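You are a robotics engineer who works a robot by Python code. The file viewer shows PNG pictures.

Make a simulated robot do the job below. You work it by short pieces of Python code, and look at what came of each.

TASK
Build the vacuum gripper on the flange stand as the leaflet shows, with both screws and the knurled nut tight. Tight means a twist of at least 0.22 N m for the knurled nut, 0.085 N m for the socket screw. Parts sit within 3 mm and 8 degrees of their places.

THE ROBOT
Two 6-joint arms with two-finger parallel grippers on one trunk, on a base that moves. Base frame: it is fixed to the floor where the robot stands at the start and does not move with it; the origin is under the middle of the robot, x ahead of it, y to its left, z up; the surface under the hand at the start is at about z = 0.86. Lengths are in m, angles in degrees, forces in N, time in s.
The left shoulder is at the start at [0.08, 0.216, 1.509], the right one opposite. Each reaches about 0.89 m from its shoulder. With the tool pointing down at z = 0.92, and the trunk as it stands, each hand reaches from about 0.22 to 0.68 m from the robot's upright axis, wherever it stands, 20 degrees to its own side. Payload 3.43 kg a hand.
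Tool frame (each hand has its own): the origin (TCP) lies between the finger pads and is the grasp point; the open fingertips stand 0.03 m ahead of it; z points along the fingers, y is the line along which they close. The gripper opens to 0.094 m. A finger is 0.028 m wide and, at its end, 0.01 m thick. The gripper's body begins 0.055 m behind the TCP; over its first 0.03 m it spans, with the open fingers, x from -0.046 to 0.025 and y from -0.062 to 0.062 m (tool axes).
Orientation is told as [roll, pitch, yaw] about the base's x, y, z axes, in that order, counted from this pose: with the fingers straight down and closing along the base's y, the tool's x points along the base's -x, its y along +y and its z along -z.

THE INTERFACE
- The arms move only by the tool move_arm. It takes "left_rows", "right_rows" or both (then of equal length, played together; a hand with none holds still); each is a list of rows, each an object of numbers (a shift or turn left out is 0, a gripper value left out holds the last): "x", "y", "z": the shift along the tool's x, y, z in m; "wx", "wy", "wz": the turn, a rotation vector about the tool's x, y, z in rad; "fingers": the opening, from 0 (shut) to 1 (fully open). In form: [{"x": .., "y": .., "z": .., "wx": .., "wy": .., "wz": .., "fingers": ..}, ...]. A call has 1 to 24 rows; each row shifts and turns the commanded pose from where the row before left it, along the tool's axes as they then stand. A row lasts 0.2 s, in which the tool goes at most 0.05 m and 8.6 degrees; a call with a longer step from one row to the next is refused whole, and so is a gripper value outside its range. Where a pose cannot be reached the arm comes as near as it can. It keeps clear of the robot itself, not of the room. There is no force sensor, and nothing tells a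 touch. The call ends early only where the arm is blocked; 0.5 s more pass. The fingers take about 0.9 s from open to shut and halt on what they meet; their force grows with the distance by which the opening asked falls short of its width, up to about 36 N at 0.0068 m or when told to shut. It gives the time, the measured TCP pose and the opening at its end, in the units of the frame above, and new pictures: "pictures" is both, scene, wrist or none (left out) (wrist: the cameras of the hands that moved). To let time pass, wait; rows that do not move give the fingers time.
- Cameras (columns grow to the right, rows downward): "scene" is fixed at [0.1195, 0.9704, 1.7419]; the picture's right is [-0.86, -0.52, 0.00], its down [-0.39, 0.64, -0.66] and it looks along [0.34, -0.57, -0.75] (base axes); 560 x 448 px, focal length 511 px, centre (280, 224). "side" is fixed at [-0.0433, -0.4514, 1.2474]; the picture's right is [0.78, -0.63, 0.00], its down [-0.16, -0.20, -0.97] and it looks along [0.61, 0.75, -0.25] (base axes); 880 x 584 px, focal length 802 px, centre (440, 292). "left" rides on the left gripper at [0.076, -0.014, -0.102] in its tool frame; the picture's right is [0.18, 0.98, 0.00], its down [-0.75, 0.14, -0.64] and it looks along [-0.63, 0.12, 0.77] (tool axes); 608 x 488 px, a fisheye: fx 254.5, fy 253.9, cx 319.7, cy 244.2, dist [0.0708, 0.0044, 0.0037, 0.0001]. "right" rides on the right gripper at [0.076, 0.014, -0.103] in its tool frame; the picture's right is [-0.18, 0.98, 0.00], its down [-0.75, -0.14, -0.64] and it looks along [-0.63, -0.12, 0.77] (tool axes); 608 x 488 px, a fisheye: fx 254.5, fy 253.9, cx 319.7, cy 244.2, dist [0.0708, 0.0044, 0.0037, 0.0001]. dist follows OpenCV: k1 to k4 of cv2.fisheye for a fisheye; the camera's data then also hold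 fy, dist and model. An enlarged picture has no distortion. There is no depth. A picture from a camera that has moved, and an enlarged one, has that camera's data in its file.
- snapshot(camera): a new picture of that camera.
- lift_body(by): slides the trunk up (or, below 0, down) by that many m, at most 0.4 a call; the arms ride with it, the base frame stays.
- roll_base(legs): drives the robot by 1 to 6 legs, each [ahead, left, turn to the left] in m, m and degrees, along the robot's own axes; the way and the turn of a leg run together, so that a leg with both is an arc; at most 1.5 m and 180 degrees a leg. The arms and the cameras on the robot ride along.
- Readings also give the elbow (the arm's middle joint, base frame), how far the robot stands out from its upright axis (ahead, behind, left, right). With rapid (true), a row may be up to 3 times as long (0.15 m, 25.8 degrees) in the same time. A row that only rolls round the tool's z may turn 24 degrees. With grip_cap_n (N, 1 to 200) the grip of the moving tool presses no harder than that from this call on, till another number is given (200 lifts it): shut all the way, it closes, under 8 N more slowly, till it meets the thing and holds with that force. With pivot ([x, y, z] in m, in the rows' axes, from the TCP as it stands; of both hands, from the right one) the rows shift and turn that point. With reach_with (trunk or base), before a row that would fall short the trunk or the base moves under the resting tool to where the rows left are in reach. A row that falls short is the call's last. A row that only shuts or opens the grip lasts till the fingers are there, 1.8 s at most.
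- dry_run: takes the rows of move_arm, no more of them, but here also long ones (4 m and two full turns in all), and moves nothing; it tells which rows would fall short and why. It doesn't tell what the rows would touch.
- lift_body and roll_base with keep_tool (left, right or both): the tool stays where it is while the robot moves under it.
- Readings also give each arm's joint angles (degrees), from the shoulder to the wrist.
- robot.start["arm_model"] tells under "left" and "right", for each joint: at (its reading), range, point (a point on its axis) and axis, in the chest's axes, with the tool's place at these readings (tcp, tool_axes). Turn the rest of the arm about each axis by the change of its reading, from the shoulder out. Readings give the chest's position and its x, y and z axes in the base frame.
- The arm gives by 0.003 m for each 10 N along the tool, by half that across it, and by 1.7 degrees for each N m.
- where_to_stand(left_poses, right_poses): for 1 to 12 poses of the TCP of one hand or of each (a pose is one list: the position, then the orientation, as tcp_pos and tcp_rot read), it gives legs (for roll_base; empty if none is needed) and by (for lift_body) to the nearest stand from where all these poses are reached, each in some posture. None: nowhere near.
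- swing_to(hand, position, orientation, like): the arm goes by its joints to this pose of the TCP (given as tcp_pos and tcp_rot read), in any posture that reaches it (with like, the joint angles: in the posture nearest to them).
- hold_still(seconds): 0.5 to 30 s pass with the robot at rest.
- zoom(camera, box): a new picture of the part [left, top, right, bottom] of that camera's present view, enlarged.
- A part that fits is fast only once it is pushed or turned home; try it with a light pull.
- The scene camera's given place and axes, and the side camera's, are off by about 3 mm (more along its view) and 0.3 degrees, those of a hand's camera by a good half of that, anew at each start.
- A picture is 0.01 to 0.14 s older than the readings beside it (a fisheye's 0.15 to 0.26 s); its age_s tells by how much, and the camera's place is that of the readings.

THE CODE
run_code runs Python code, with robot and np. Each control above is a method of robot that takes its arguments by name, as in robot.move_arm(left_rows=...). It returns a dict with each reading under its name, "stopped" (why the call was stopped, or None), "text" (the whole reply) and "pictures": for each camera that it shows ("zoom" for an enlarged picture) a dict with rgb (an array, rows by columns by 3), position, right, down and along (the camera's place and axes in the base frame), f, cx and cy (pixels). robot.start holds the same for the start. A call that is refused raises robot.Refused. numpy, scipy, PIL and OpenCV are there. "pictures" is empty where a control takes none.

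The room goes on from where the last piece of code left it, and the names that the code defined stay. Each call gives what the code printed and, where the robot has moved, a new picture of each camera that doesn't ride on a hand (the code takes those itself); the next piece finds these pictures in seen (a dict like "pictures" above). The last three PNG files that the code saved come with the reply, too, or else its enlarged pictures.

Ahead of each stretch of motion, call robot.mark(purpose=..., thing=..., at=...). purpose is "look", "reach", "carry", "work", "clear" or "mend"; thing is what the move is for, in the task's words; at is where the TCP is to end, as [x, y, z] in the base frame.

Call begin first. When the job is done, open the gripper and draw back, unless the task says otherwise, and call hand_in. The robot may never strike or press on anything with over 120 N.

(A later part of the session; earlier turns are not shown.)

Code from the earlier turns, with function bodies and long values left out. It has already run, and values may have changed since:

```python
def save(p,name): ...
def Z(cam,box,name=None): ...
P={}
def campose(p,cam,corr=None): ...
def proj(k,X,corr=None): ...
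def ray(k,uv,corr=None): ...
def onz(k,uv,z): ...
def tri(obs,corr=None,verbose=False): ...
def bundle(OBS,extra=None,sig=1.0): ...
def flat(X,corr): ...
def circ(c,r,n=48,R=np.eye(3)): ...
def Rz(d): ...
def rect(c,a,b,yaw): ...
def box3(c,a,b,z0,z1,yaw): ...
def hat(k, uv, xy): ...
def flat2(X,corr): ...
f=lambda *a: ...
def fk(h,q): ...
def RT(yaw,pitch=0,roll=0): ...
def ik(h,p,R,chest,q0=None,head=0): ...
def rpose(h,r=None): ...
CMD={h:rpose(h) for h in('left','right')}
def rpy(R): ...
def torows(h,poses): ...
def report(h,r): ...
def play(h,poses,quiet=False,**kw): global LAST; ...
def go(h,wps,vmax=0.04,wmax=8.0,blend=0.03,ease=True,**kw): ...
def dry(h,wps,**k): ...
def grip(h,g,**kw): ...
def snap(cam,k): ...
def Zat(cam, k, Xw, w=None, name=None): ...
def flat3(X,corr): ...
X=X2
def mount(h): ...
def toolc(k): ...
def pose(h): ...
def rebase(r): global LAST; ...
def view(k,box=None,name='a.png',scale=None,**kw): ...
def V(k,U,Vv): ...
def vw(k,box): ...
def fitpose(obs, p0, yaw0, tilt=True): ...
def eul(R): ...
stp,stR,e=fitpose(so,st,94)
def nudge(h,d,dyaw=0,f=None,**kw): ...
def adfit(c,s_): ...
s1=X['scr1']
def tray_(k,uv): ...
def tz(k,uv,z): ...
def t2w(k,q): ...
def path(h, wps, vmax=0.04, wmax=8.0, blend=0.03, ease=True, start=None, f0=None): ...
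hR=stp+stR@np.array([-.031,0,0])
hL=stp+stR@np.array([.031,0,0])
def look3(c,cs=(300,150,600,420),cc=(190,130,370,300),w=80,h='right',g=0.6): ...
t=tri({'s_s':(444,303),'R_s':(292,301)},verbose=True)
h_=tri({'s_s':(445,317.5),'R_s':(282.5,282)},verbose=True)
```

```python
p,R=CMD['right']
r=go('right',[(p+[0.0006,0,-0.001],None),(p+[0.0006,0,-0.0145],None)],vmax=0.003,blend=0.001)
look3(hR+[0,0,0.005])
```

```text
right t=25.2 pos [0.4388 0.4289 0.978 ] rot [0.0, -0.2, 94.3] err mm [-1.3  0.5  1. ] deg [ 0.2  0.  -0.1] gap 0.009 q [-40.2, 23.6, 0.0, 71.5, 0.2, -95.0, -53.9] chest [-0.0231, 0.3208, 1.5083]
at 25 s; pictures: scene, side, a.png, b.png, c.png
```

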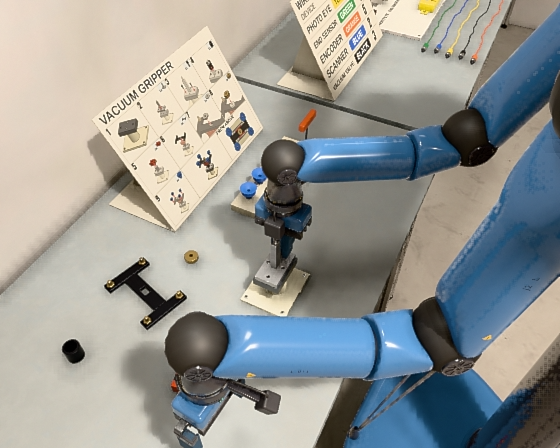

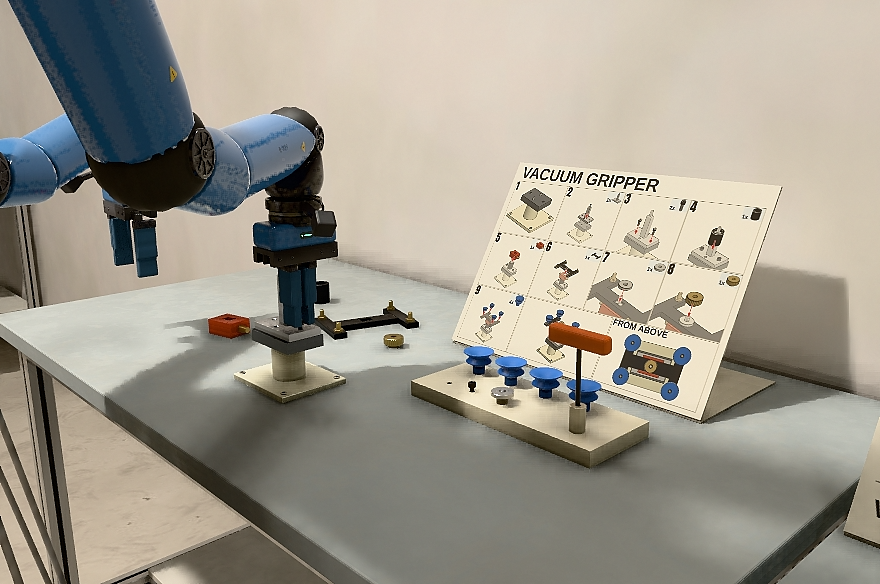

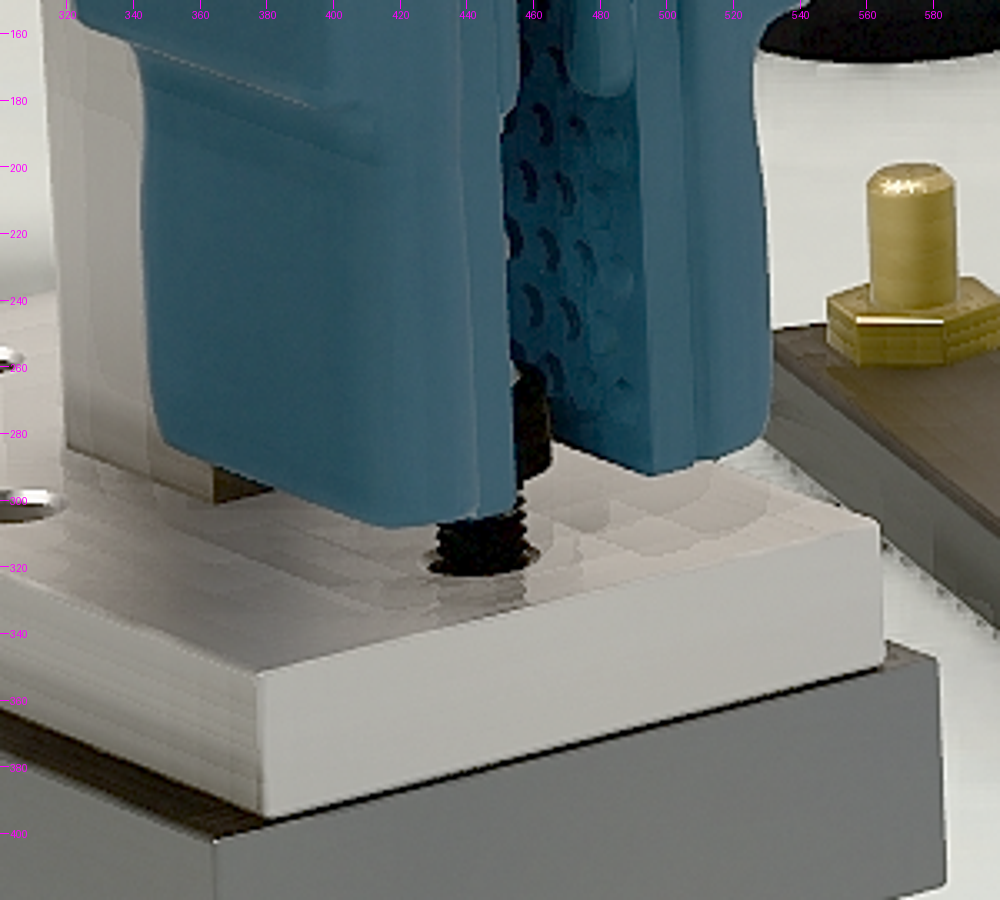

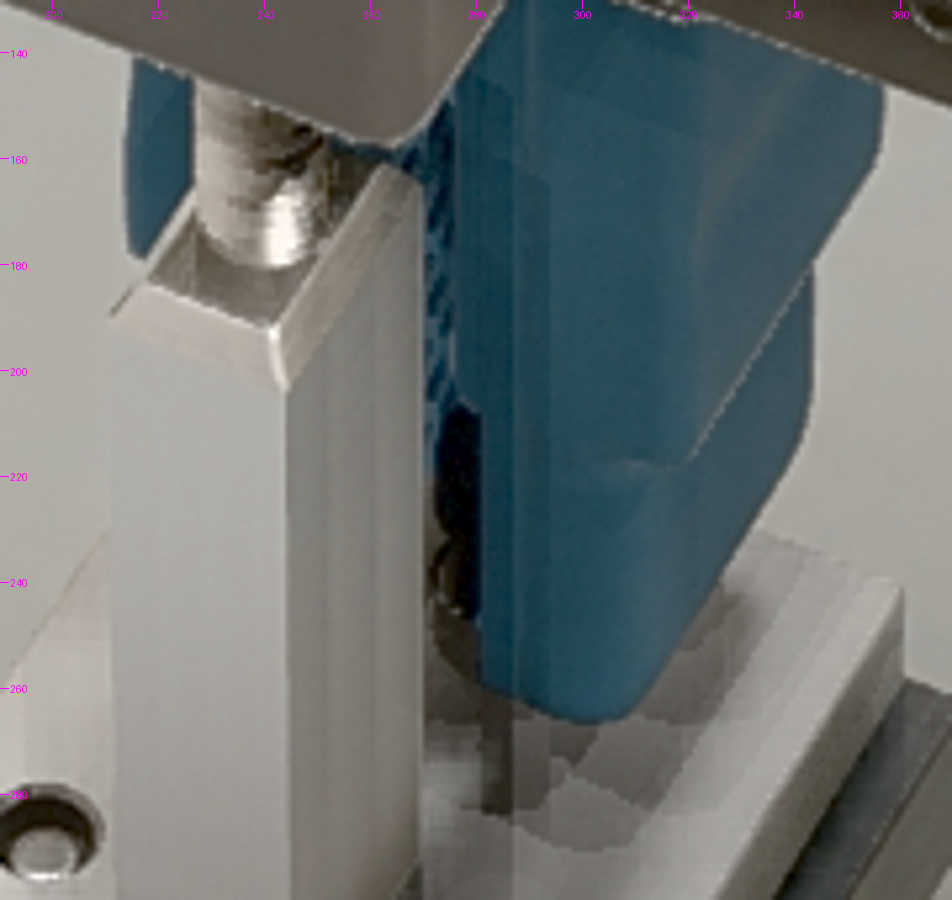

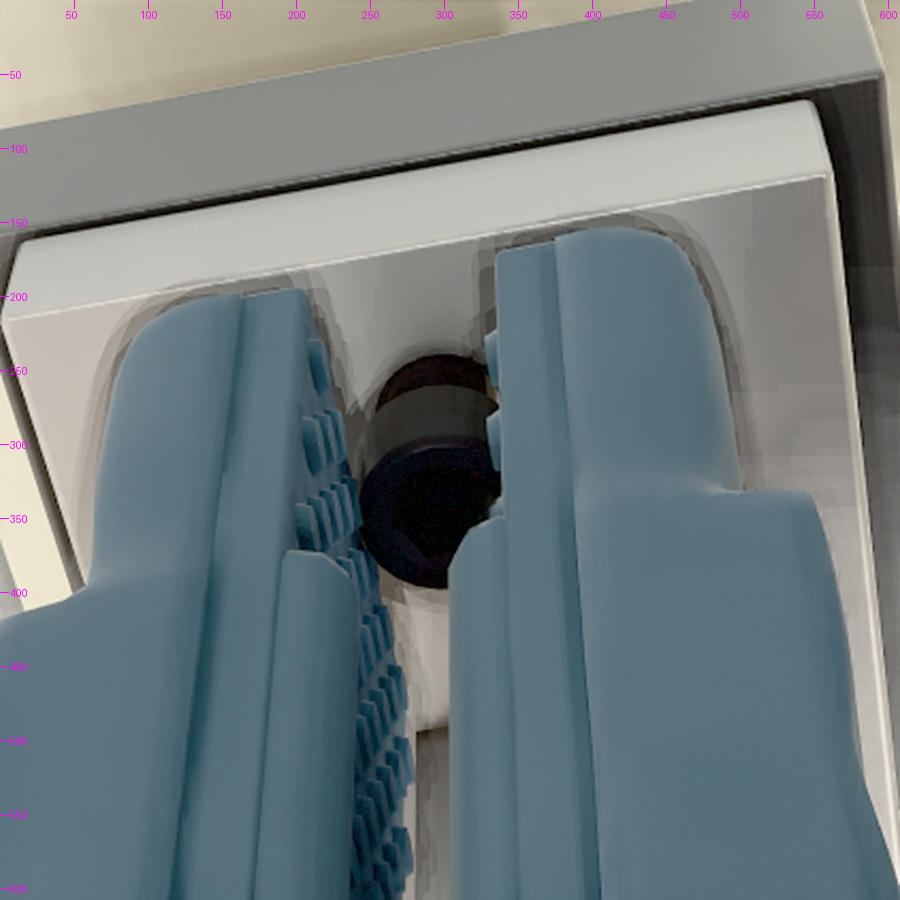

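```python
r=nudge('right',[0,0,-0.002],vmax=0.002,ease=False)
robot.mark(purpose='clear',thing='first socket screw',at=[float(hR[0]),float(hR[1]),0.995])
r=grip('right',0.02)
Zat('right','R_hex1',hR+[0,0,0.012],60); view('R_hex1',None,'a.png',gamma=0.4,grid=50)
s2=X['scr2']+[0.0007,0.001,0]
robot.mark(purpose='reach',thing='second socket screw',at=[float(s2[0]),float(s2[1]),0.917])
p,R=CMD['right']
r=go('right',[(p+[0.001,-0.004,0.022],None),([0.50,0.34,1.0],None),([s2[0]+.002,s2[1]-.001,0.96],None),([s2[0]+.002,s2[1]-.001,0.931],None)],blend=0.02)
Zat('right','R_s',s2+[0,0,0.005],80); view('R_s',None,'b.png',gamma=0.6,grid=50)
Zat('side','s_s',hR+[0,0,0.005],None); view('s_s',(300,150,600,420),'c.png',gamma=0.6)
```

```text
right t=25.7 pos [0.4373 0.4296 0.9744] rot [0.0, -0.2, 94.3] err mm [-2.8  1.2 -0.6] deg [ 0.2  0.  -0.1] gap 0.009 q [-40.2, 23.8, 0.0, 70.8, 0.2, -94.6, -53.9] chest [-0.0227, 0.3209, 1.5083]  
right t=26.6 pos [0.4382 0.4299 0.9744] rot [0.0, -0.2, 94.3] err mm [-1.9  1.5 -0.6] deg [ 0.2  0.  -0.1] gap 0.0196 q [-40.2, 23.6, 0.0, 71.0, 0.2, -94.6, -53.9] chest [-0.0232, 0.3206, 1.5083]  
right t=28.6 pos [0.5674 0.2375 0.9313] rot [0.0, -0.2, 94.3] err mm [-2.9 -1.7  0.3] deg [ 0.2  0.  -0.1] gap 0.0196 q [-14.4, 30.6, 0.0, 51.6, 0.3, -82.3, -79.8] chest [-0.0231, 0.321, 1.5083]
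at 29 s; pictures: scene, side, a.png, b.png, c.png
```

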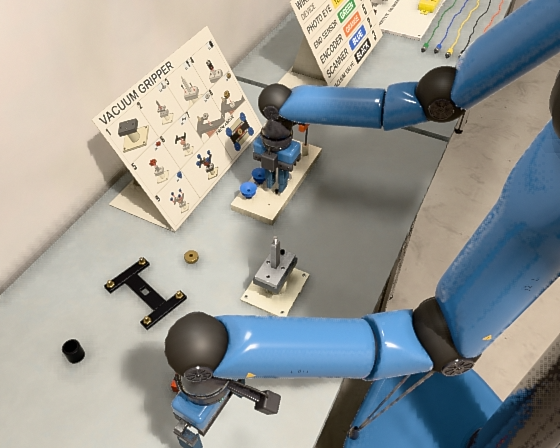

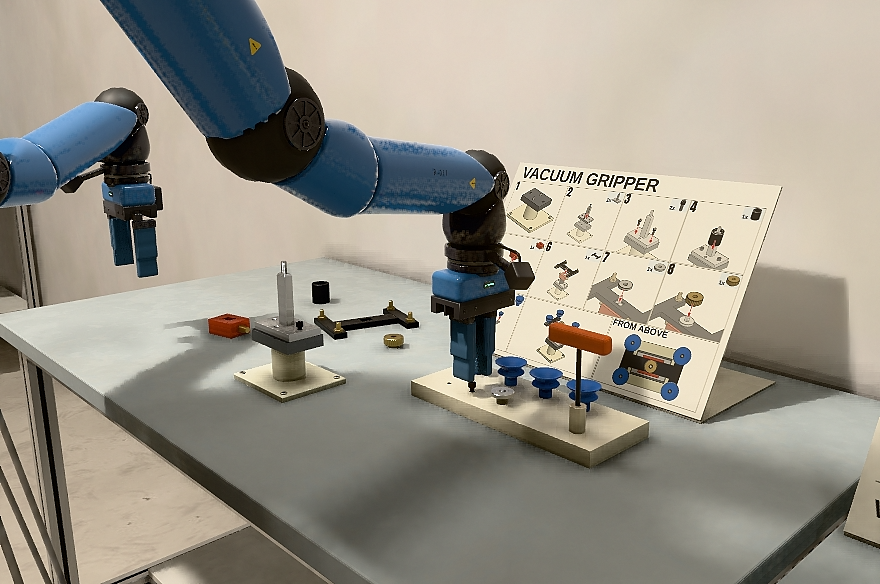

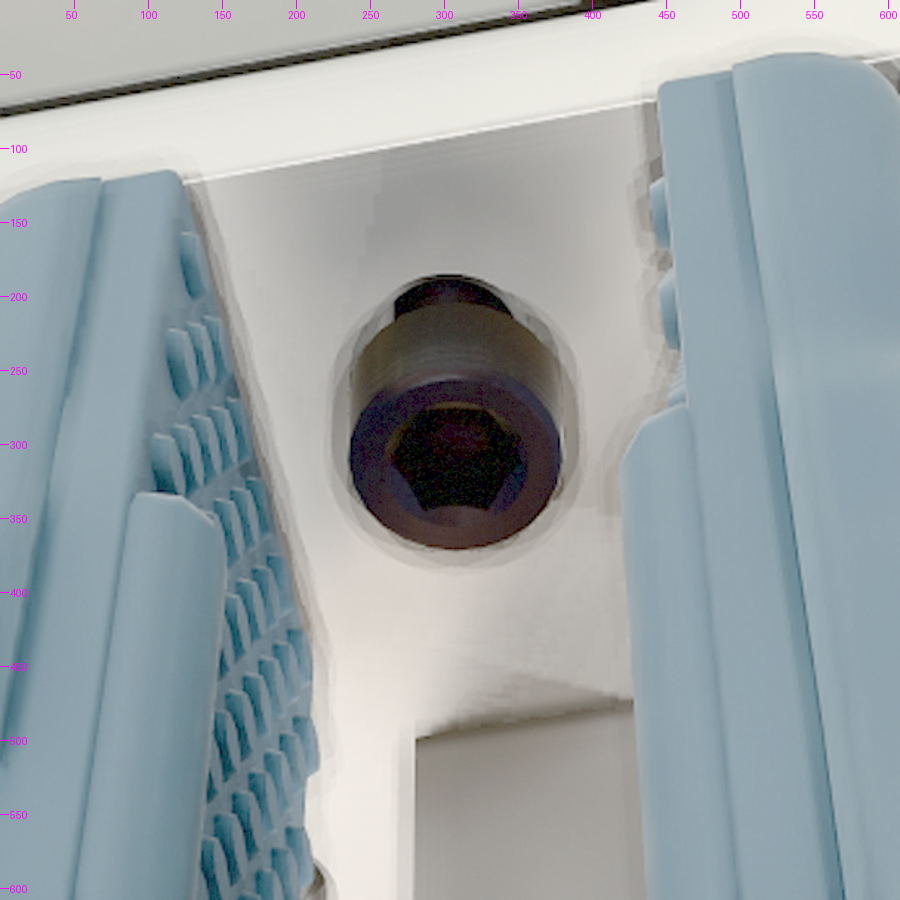

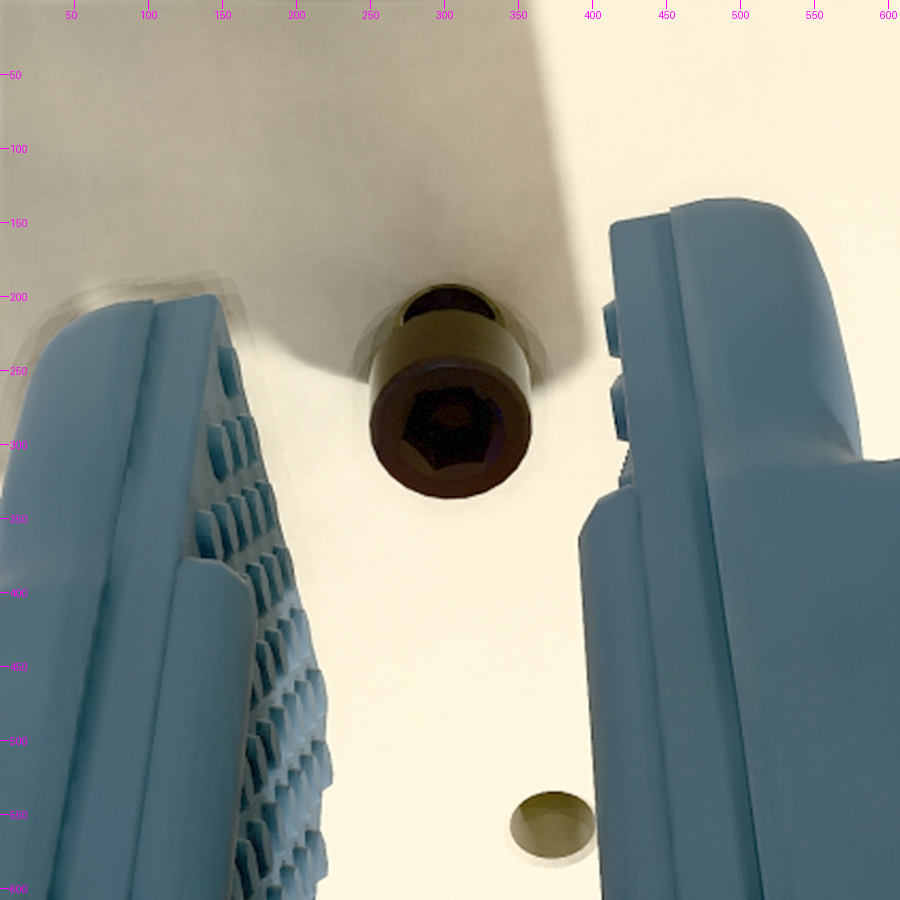

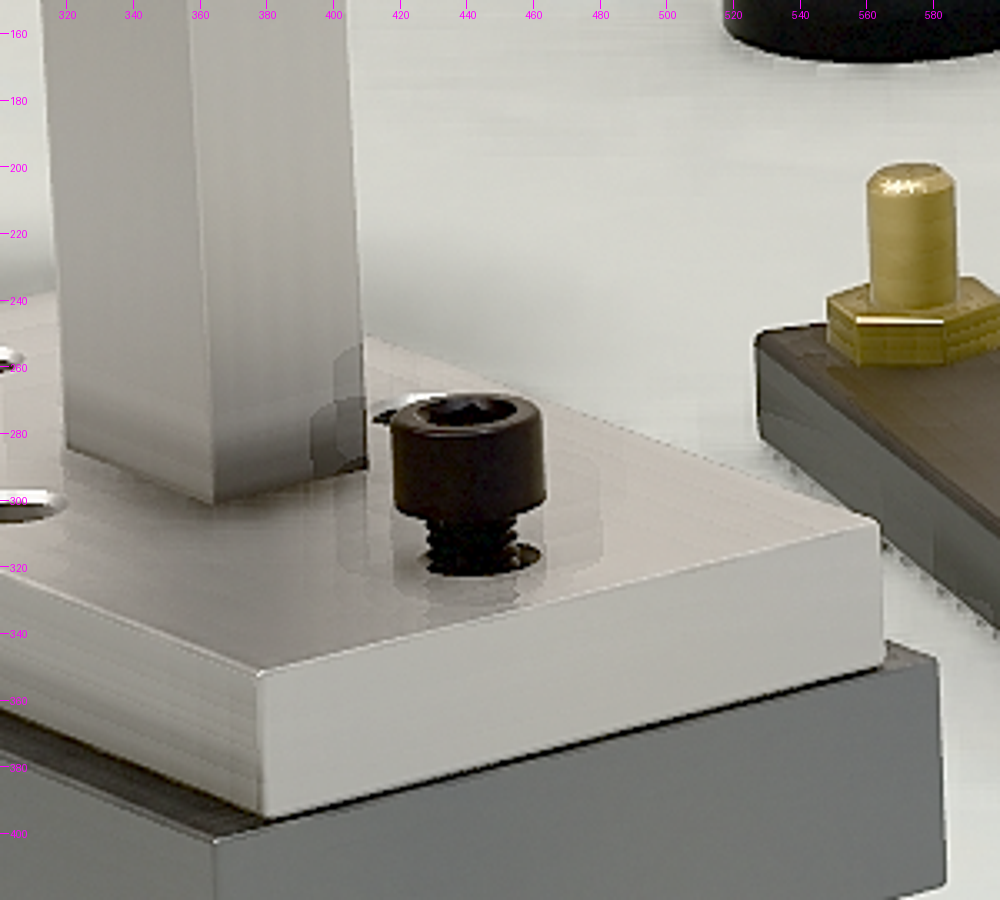

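```python
Zat('side','s_s2',s2+[0,0,0.01],None)
sc=tri({'s_tray':(306,275),'R_s':(304,289)},verbose=True); p,R=toolc('R_s'); q=R.T@(sc-p); print(q, tz('R_s',(304,289),.0405))
q=tz('R_s',(304,289),.0405); d=R@np.array([q[0],q[1]+0.0003,0]); print(d)
r=nudge('right',[d[0],d[1],-0.0148],vmax=0.008)
Zat('right','R_s',s2,80); view('R_s',None,'a.png',gamma=0.6,grid=50)
```

```text
[0.5686 0.2408 0.8916] {'s_tray': [-1.4, -0.6], 'R_s': [-0.4, -0.5]}
[-0.0025 -0.0014  0.0402] [-0.0027 -0.0014  0.0405]
[0.0009 0.0028 0.    ]
right t=29.5 pos [0.5693 0.2429 0.9145] rot [0.0, -0.2, 94.3] err mm [-1.9  0.9 -1.7] deg [ 0.2  0.  -0.1] gap 0.0196 q [-14.8, 32.3, 0.0, 45.8, 0.2, -78.2, -79.3] chest [-0.023, 0.3206, 1.5083]
at 30 s; pictures: scene, side, a.png
```

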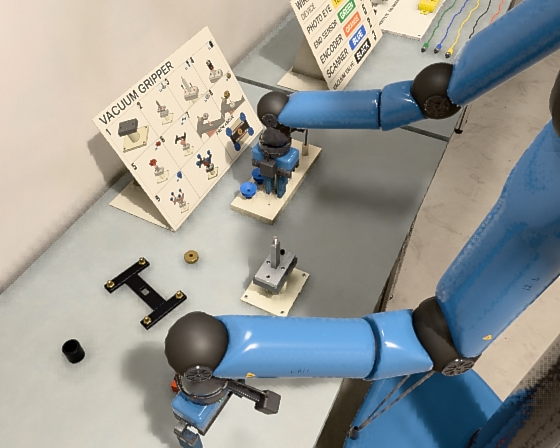

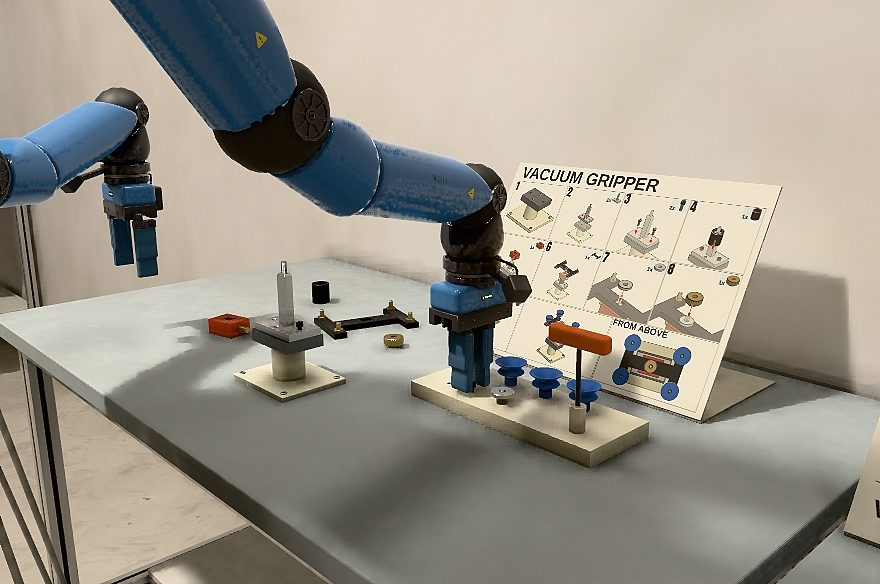

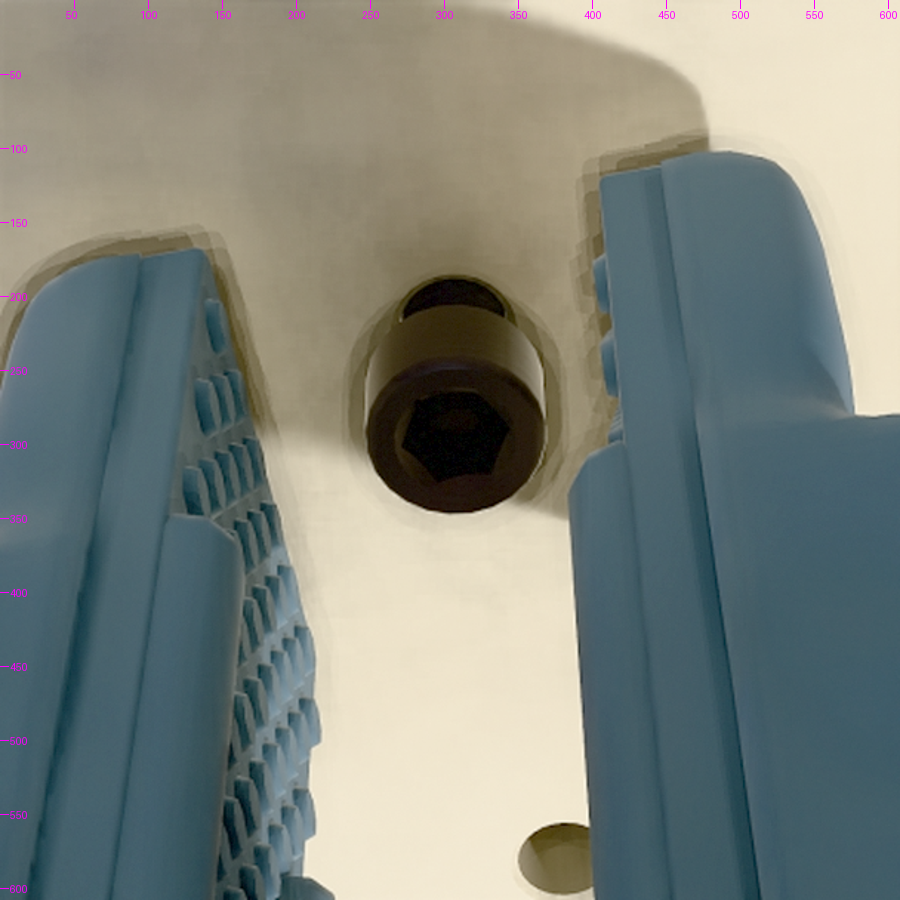

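```python
r=grip('right',0.0)
robot.mark(purpose='carry',thing='second socket screw',at=[float(hL[0]),float(hL[1]),0.975])
p,R=CMD['right']
r=go('right',[(p+[0,0,0.022],None)],vmax=0.012)
r=go('right',[(p+[-0.005,0.01,0.06],None),([0.485,0.49,1.008],None),([hL[0]+.0015,hL[1]+.0005,1.004],None),([hL[0]+.0015,hL[1]+.0005,0.992],None)],blend=0.02)
look3(hL+[0,0,0.005])
```

```text
right t=30.3 pos [0.5694 0.2429 0.9142] rot [0.0, -0.2, 94.3] err mm [-1.8  0.9 -2. ] deg [ 0.2  0.  -0.1] gap 0.0087 q [-14.8, 32.4, 0.0, 45.6, 0.2, -78.1, -79.4] chest [-0.023, 0.3206, 1.5083]  
right t=31.3 pos [0.5681 0.2421 0.9354] rot [0.1, -0.2, 94.3] err mm [-3.1  0.1 -2.8] deg [ 0.2  0.1 -0.1] gap 0.0087 q [-14.7, 30.9, 0.0, 52.1, 0.2, -83.1, -79.4] chest [-0.0231, 0.3205, 1.5083]  
right t=33.7 pos [0.435  0.4921 0.992 ] rot [0.1, -0.2, 94.3] err mm [-0.2  0.4  0. ] deg [ 0.2  0.1 -0.1] gap 0.0087 q [-45.7, 31.4, 0.0, 61.5, 0.2, -92.9, -48.4] chest [-0.0225, 0.3204, 1.5083]
at 34 s; pictures: scene, side, a.png, b.png, c.png
```

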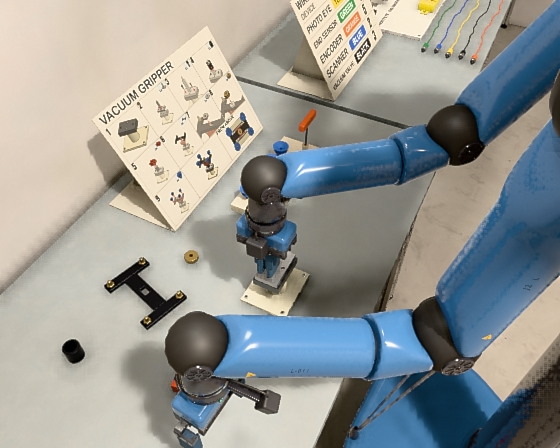

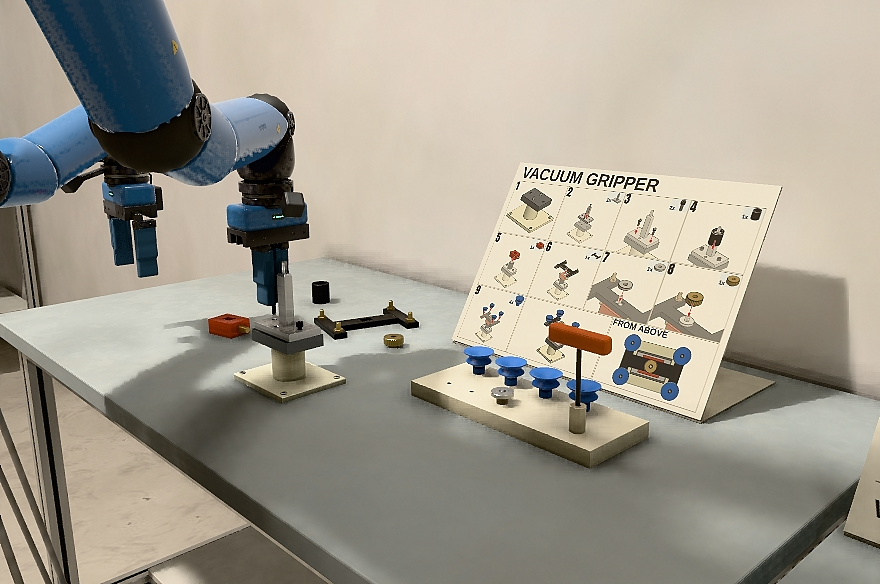

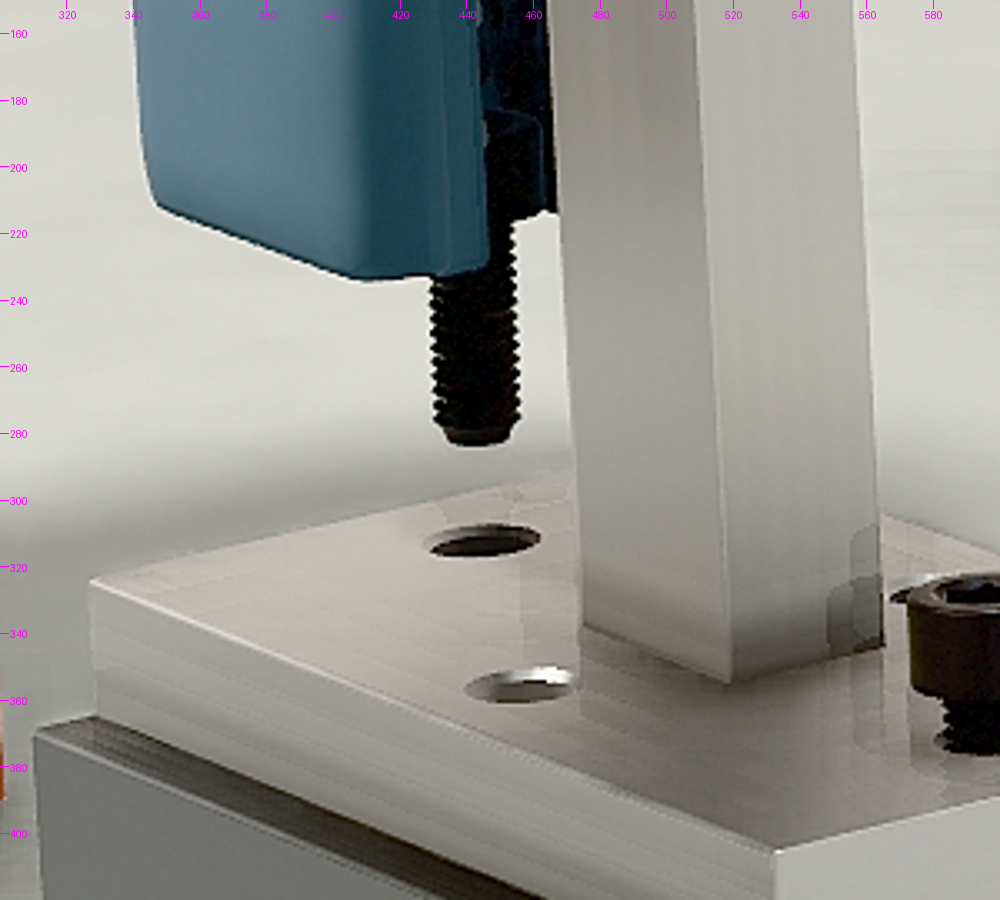

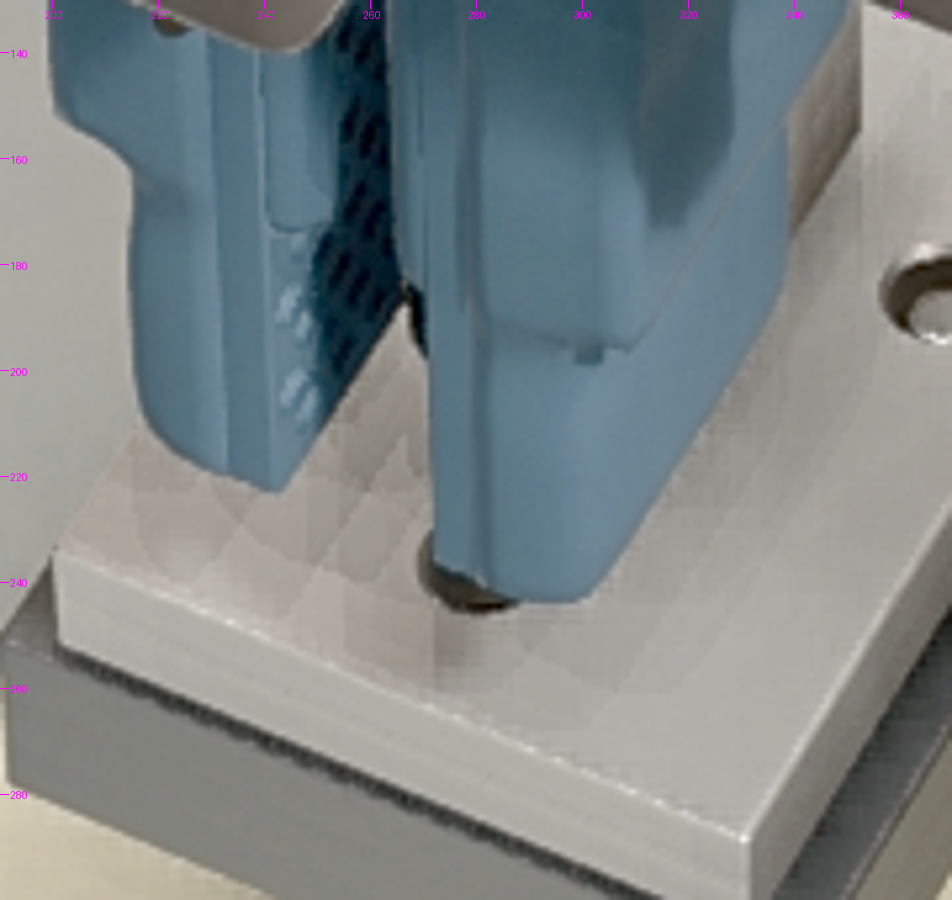

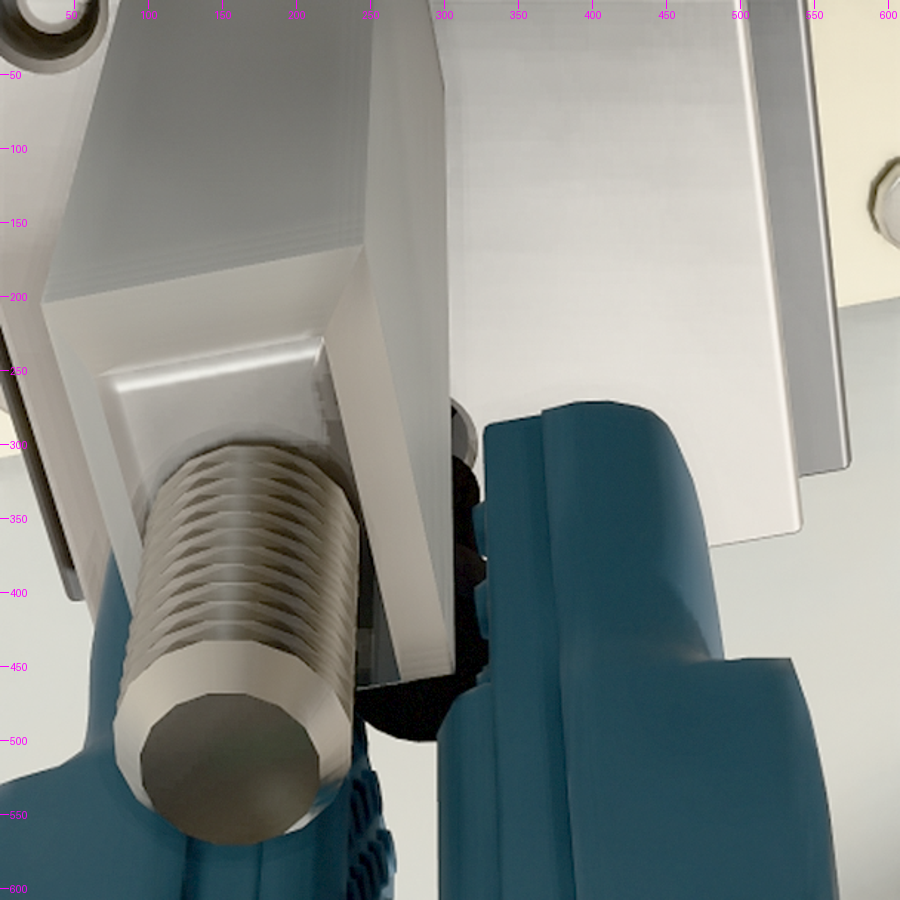

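```python
t=tri({'s_s':(443.3,277),'R_s':(291,336)},verbose=True); h_=tri({'s_s':(445.5,312),'R_s':(283,301)},verbose=True); print((t-h_)*1000)
f1=onz('c_s',V('c_s',279,491),0.9612); f2=onz('c_s',V('c_s',435,568),0.9612); print(f1,f2,(f1+f2)/2-0.0137*np.array([-.077,.997,0])-hL)
print(hat('s_s',(443.5,281),hL),hat('s_s',(445.5,312),hL), onz('c_s',(280.5,237),.9395)-hL)
```

```text
[0.4354 0.4913 0.9474] {'s_s': [3.3, 0.5], 'R_s': [1.2, 0.6]}
[0.4362 0.492  0.9388] {'s_s': [4.7, 0.7], 'R_s': [1.8, 0.9]}
[-0.7707 -0.7236  8.5771]
[0.4388 0.5057 0.9612] [0.4278 0.5057 0.9612] [0.0006 0.0009 0.0217]
(np.float64(0.9468627573634703), np.float64(0.0006870958205300638)) (np.float64(0.9395792764816291), np.float64(0.0007399862592709503)) [0.0004 0.0001 0.    ]
at 34 s; pictures: none, as the robot has not moved
```

```python
p,R=CMD['right']
r=go('right',[(p+[0.0003,0.0003,-0.004],None),(p+[0.0003,0.0003,-0.018],None)],vmax=0.0035,blend=0.001)
Zat('side','s_s',hL+[0,0,0.005],None); view('s_s',(300,150,600,420),'a.png',gamma=0.6)
```

```text
right t=35.2 pos [0.4335 0.4936 0.9752] rot [0.0, -0.4, 94.2] err mm [-2.   1.6  1.2] deg [ 0.4  0.  -0.2] gap 0.0087 q [-45.6, 31.5, 0.0, 58.2, 0.3, -89.5, -48.6] chest [-0.0219, 0.3224, 1.5072]
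at 35 s; pictures: scene, side, a.png
```

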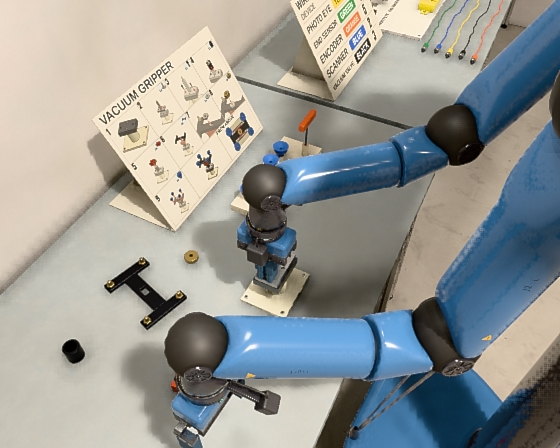

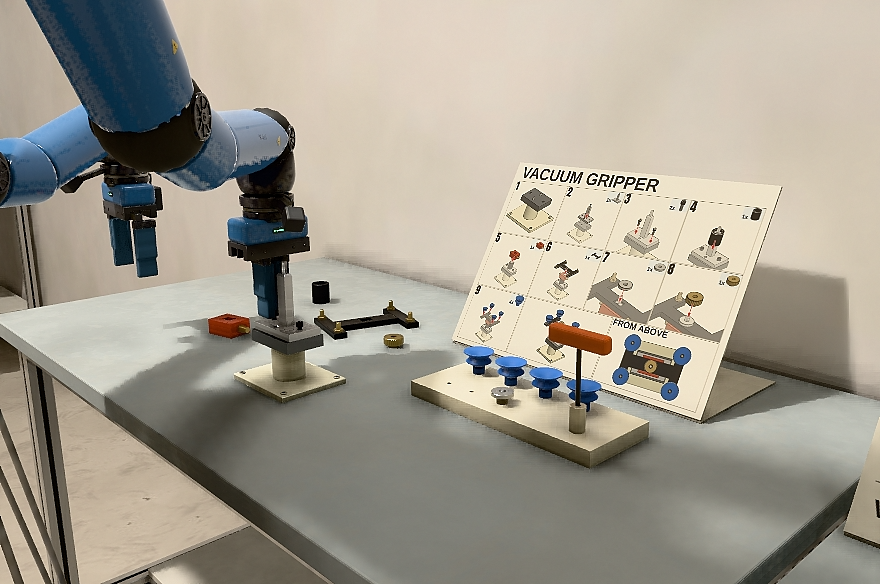

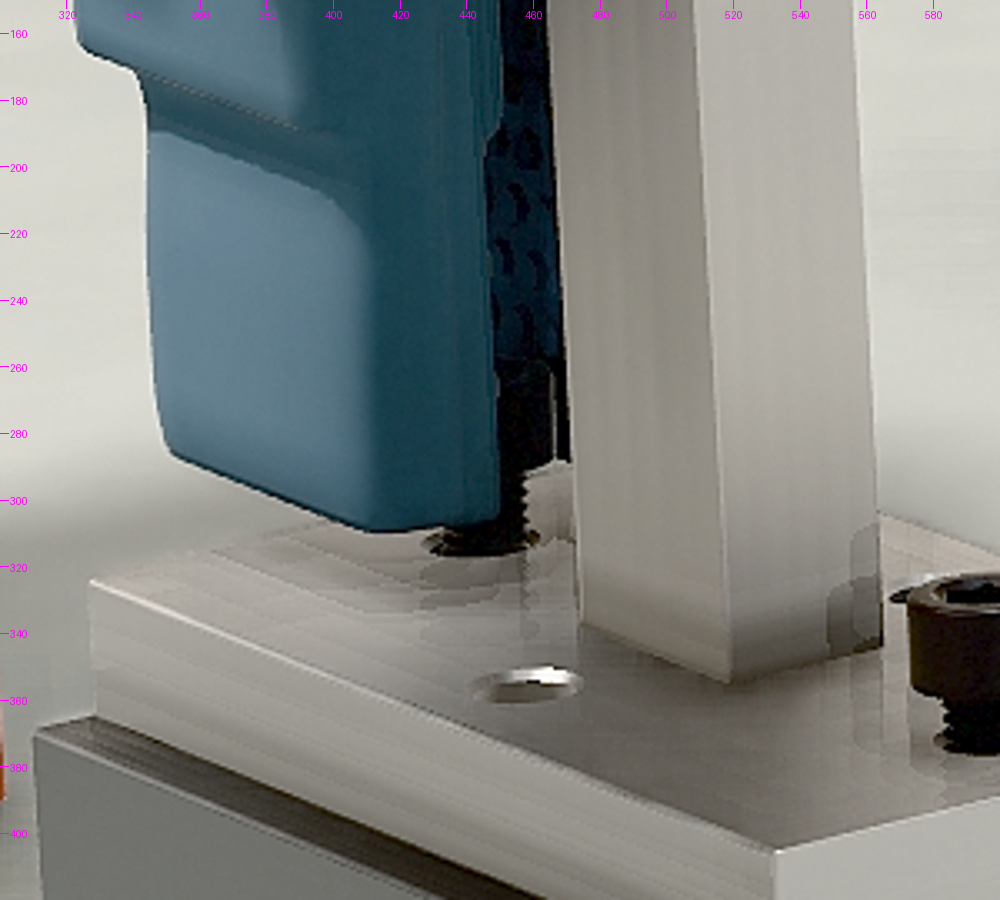

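```python
kh=X['khold']; print(kh)
Zat('side','s_k',kh+[0,0,0.03],190); Zat('scene','c_k',kh+[0,0,0.03],94)
def edges_h(k,v0,v1,u0,u1,dark=True,thr=None):
    # middle and width of a dark upright strip, per row
    im=P[k]['rgb'].astype(float).max(2); out=[]
    for v in range(v0,v1):
        row=im[v,u0:u1]; lo=np.percentile(row,10); i=np.argmin(np.convolve(row,np.ones(5),'same')[3:-3])+3
        L=i; tl=(lo+row[:3].mean())/2; tr=(lo+row[-3:].mean())/2
        while L>0 and row[L]<tl: L-=1
        Rr=i
        while Rr<len(row)-1 and row[Rr]<tr: Rr+=1
        ul=L+(tl-row[L])/(row[L+1]-row[L]+1e-9); ur=Rr-(tr-row[Rr])/(row[Rr-1]-row[Rr]+1e-9)
        out.append((u0+.5+(ul+ur)/2,v+.5,ur-ul))
    return np.array(out)
H=np.array([kh[0]-0.0005,kh[1]+0.0015,0])
view('s_k',(200,60,700,560),'a.png',lines=box3(H,0.08,0.016,0.974,0.994,94.4))
view('c_k',(170,60,400,380),'b.png',lines=box3(H,0.08,0.016,0.974,0.994,94.4))
view('R_key',None,'c.png',lines=box3(H,0.08,0.016,0.974,0.994,94.4),grid=50)
```

```text
[0.5799 0.0802 0.9099]
at 35 s; pictures: a.png, b.png, c.png
```

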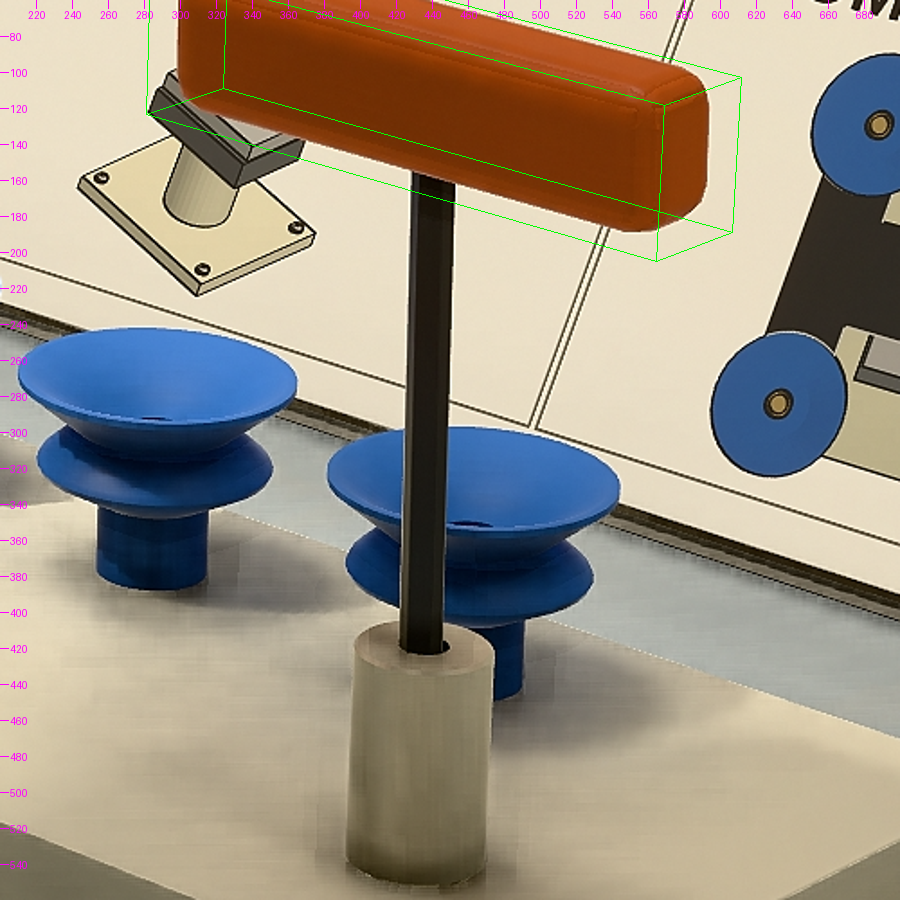

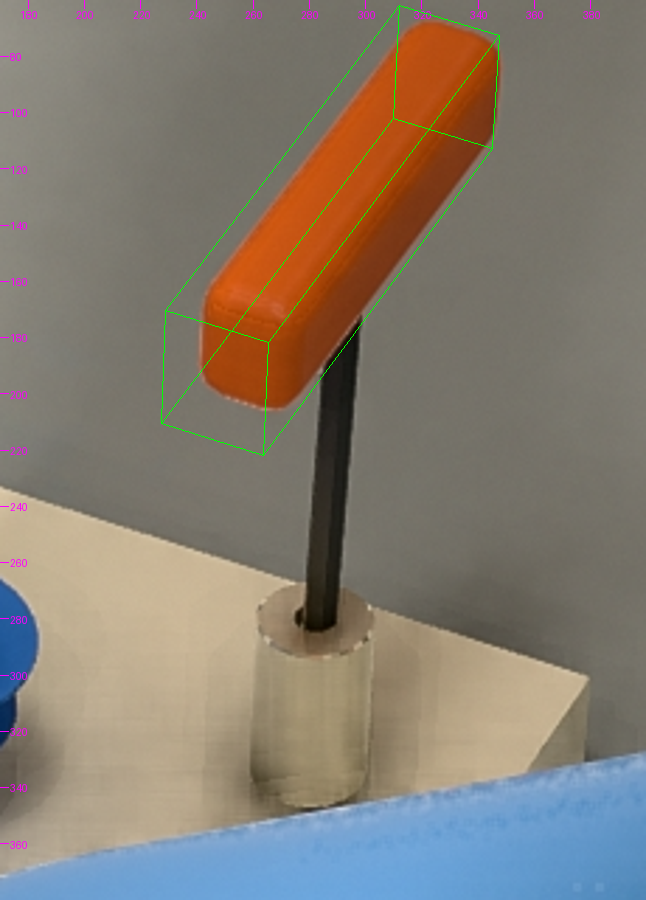

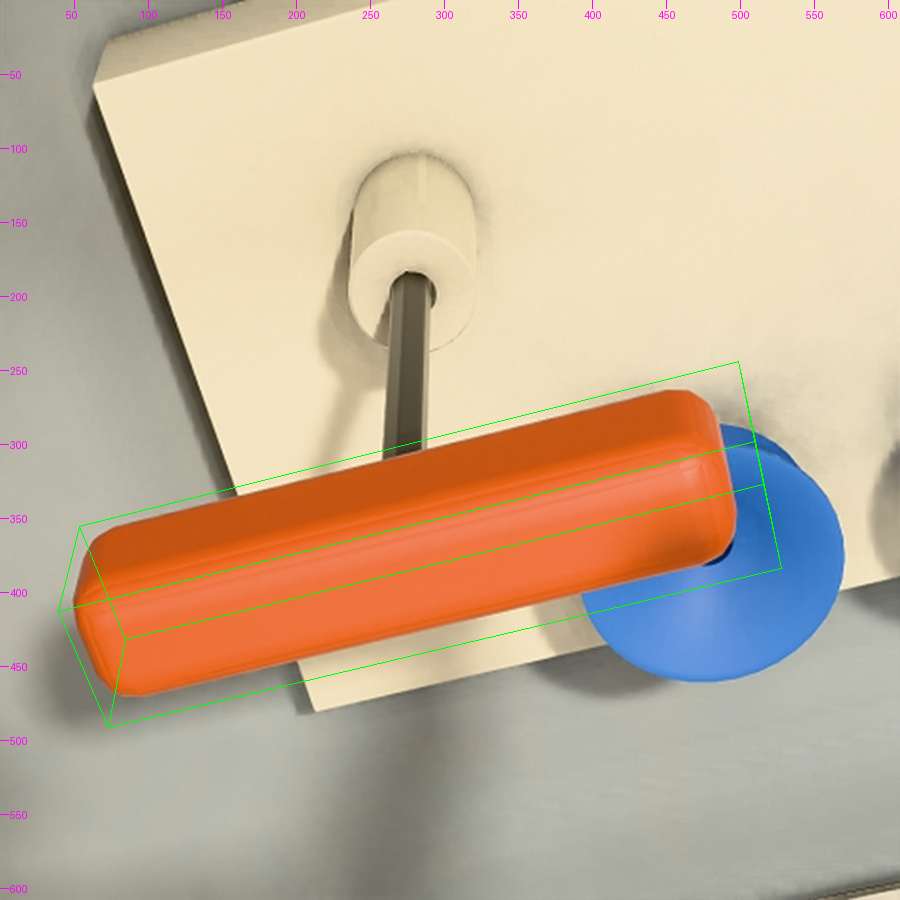

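```python
def line2(o1,o2):
    # 3D line from two image segments {pic:(uv1,uv2)}; gives point(z)
    Ns=[];ds=[]
    for k,(u1,u2) in (o1,o2):
        o,d1=ray(k,u1); _,d2=ray(k,u2); n=np.cross(d1,d2); n/=np.linalg.norm(n); Ns.append(n); ds.append(n@o)
    return lambda z: np.linalg.solve(np.array(Ns+[[0,0,1]]),np.array(ds+[z]))
e1=edges_h('s_k',175,400,410,470); e2=edges_h('c_k',200,265,268,310)
def seg(e):
    c=np.polyfit(e[:,1],e[:,0],1); v=np.array([e[0,1],e[-1,1]]); return [(np.polyval(c,x),x) for x in v]
print(seg(e1),seg(e2),np.median(e1[:,2]),np.median(e2[:,2]))
Lk=line2(('s_k',seg(e1)),('c_k',seg(e2))); print(Lk(.88),Lk(.91),Lk(.985))
robot.mark(purpose='clear',thing='second socket screw',at=[0.47,0.494,1.0])
r=grip('right',0.02)
kp=Lk(.90)
robot.mark(purpose='reach',thing='T-handle hex key',at=[float(kp[0]),float(kp[1]),1.003])
p,R=CMD['right']
r=go('right',[(p+[0.001,0.001,0.024],None),([0.485,0.494,1.015],None),([0.55,0.25,1.05],None,0.04),([kp[0]+.002,kp[1]-.0005,1.05],None),([kp[0]+.002,kp[1]-.0005,1.03],None)],blend=0.02)
Zat('side','s_k2',kh+[0,0,0.075],None); view('s_k2',None,'a.png',grid=50,gamma=.7)
Zat('scene','c_k2',kh+[0,0,0.06],None); view('c_k2',None,'b.png',grid=50,gamma=.7)
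Zat('right','R_k2',kh+[0,0,0.06],190); view('R_k2',None,'c.png',grid=50,gamma=.7)
```

```text
[(np.float64(440.29334866658786), np.float64(175.5)), (np.float64(434.87475228841834), np.float64(399.5))] [(np.float64(290.22273697119084), np.float64(200.5)), (np.float64(285.16772876267834), np.float64(264.5))] 23.847018844607856 12.033638638622385
[0.58   0.0796 0.88  ] [0.5792 0.0797 0.91  ] [0.5773 0.0798 0.985 ]
right t=36.2 pos [0.4335 0.4915 0.9754] rot [0.1, -0.4, 94.2] err mm [-2.  -0.5  1.4] deg [ 0.4  0.1 -0.2] gap 0.02 q [-45.5, 31.4, 0.0, 58.4, 0.3, -89.5, -48.6] chest [-0.0224, 0.3214, 1.5076]  
right t=39.4 pos [0.5786 0.0786 1.0296] rot [0.1, -0.4, 94.4] err mm [-2.9 -0.6 -0.4] deg [0.4 0.1 0. ] gap 0.0399 q [3.4, 28.0, 0.0, 73.7, 0.5, -101.8, -97.5] chest [-0.0223, 0.3218, 1.5076]
at 39 s; pictures: scene, side, a.png, b.png, c.png
```

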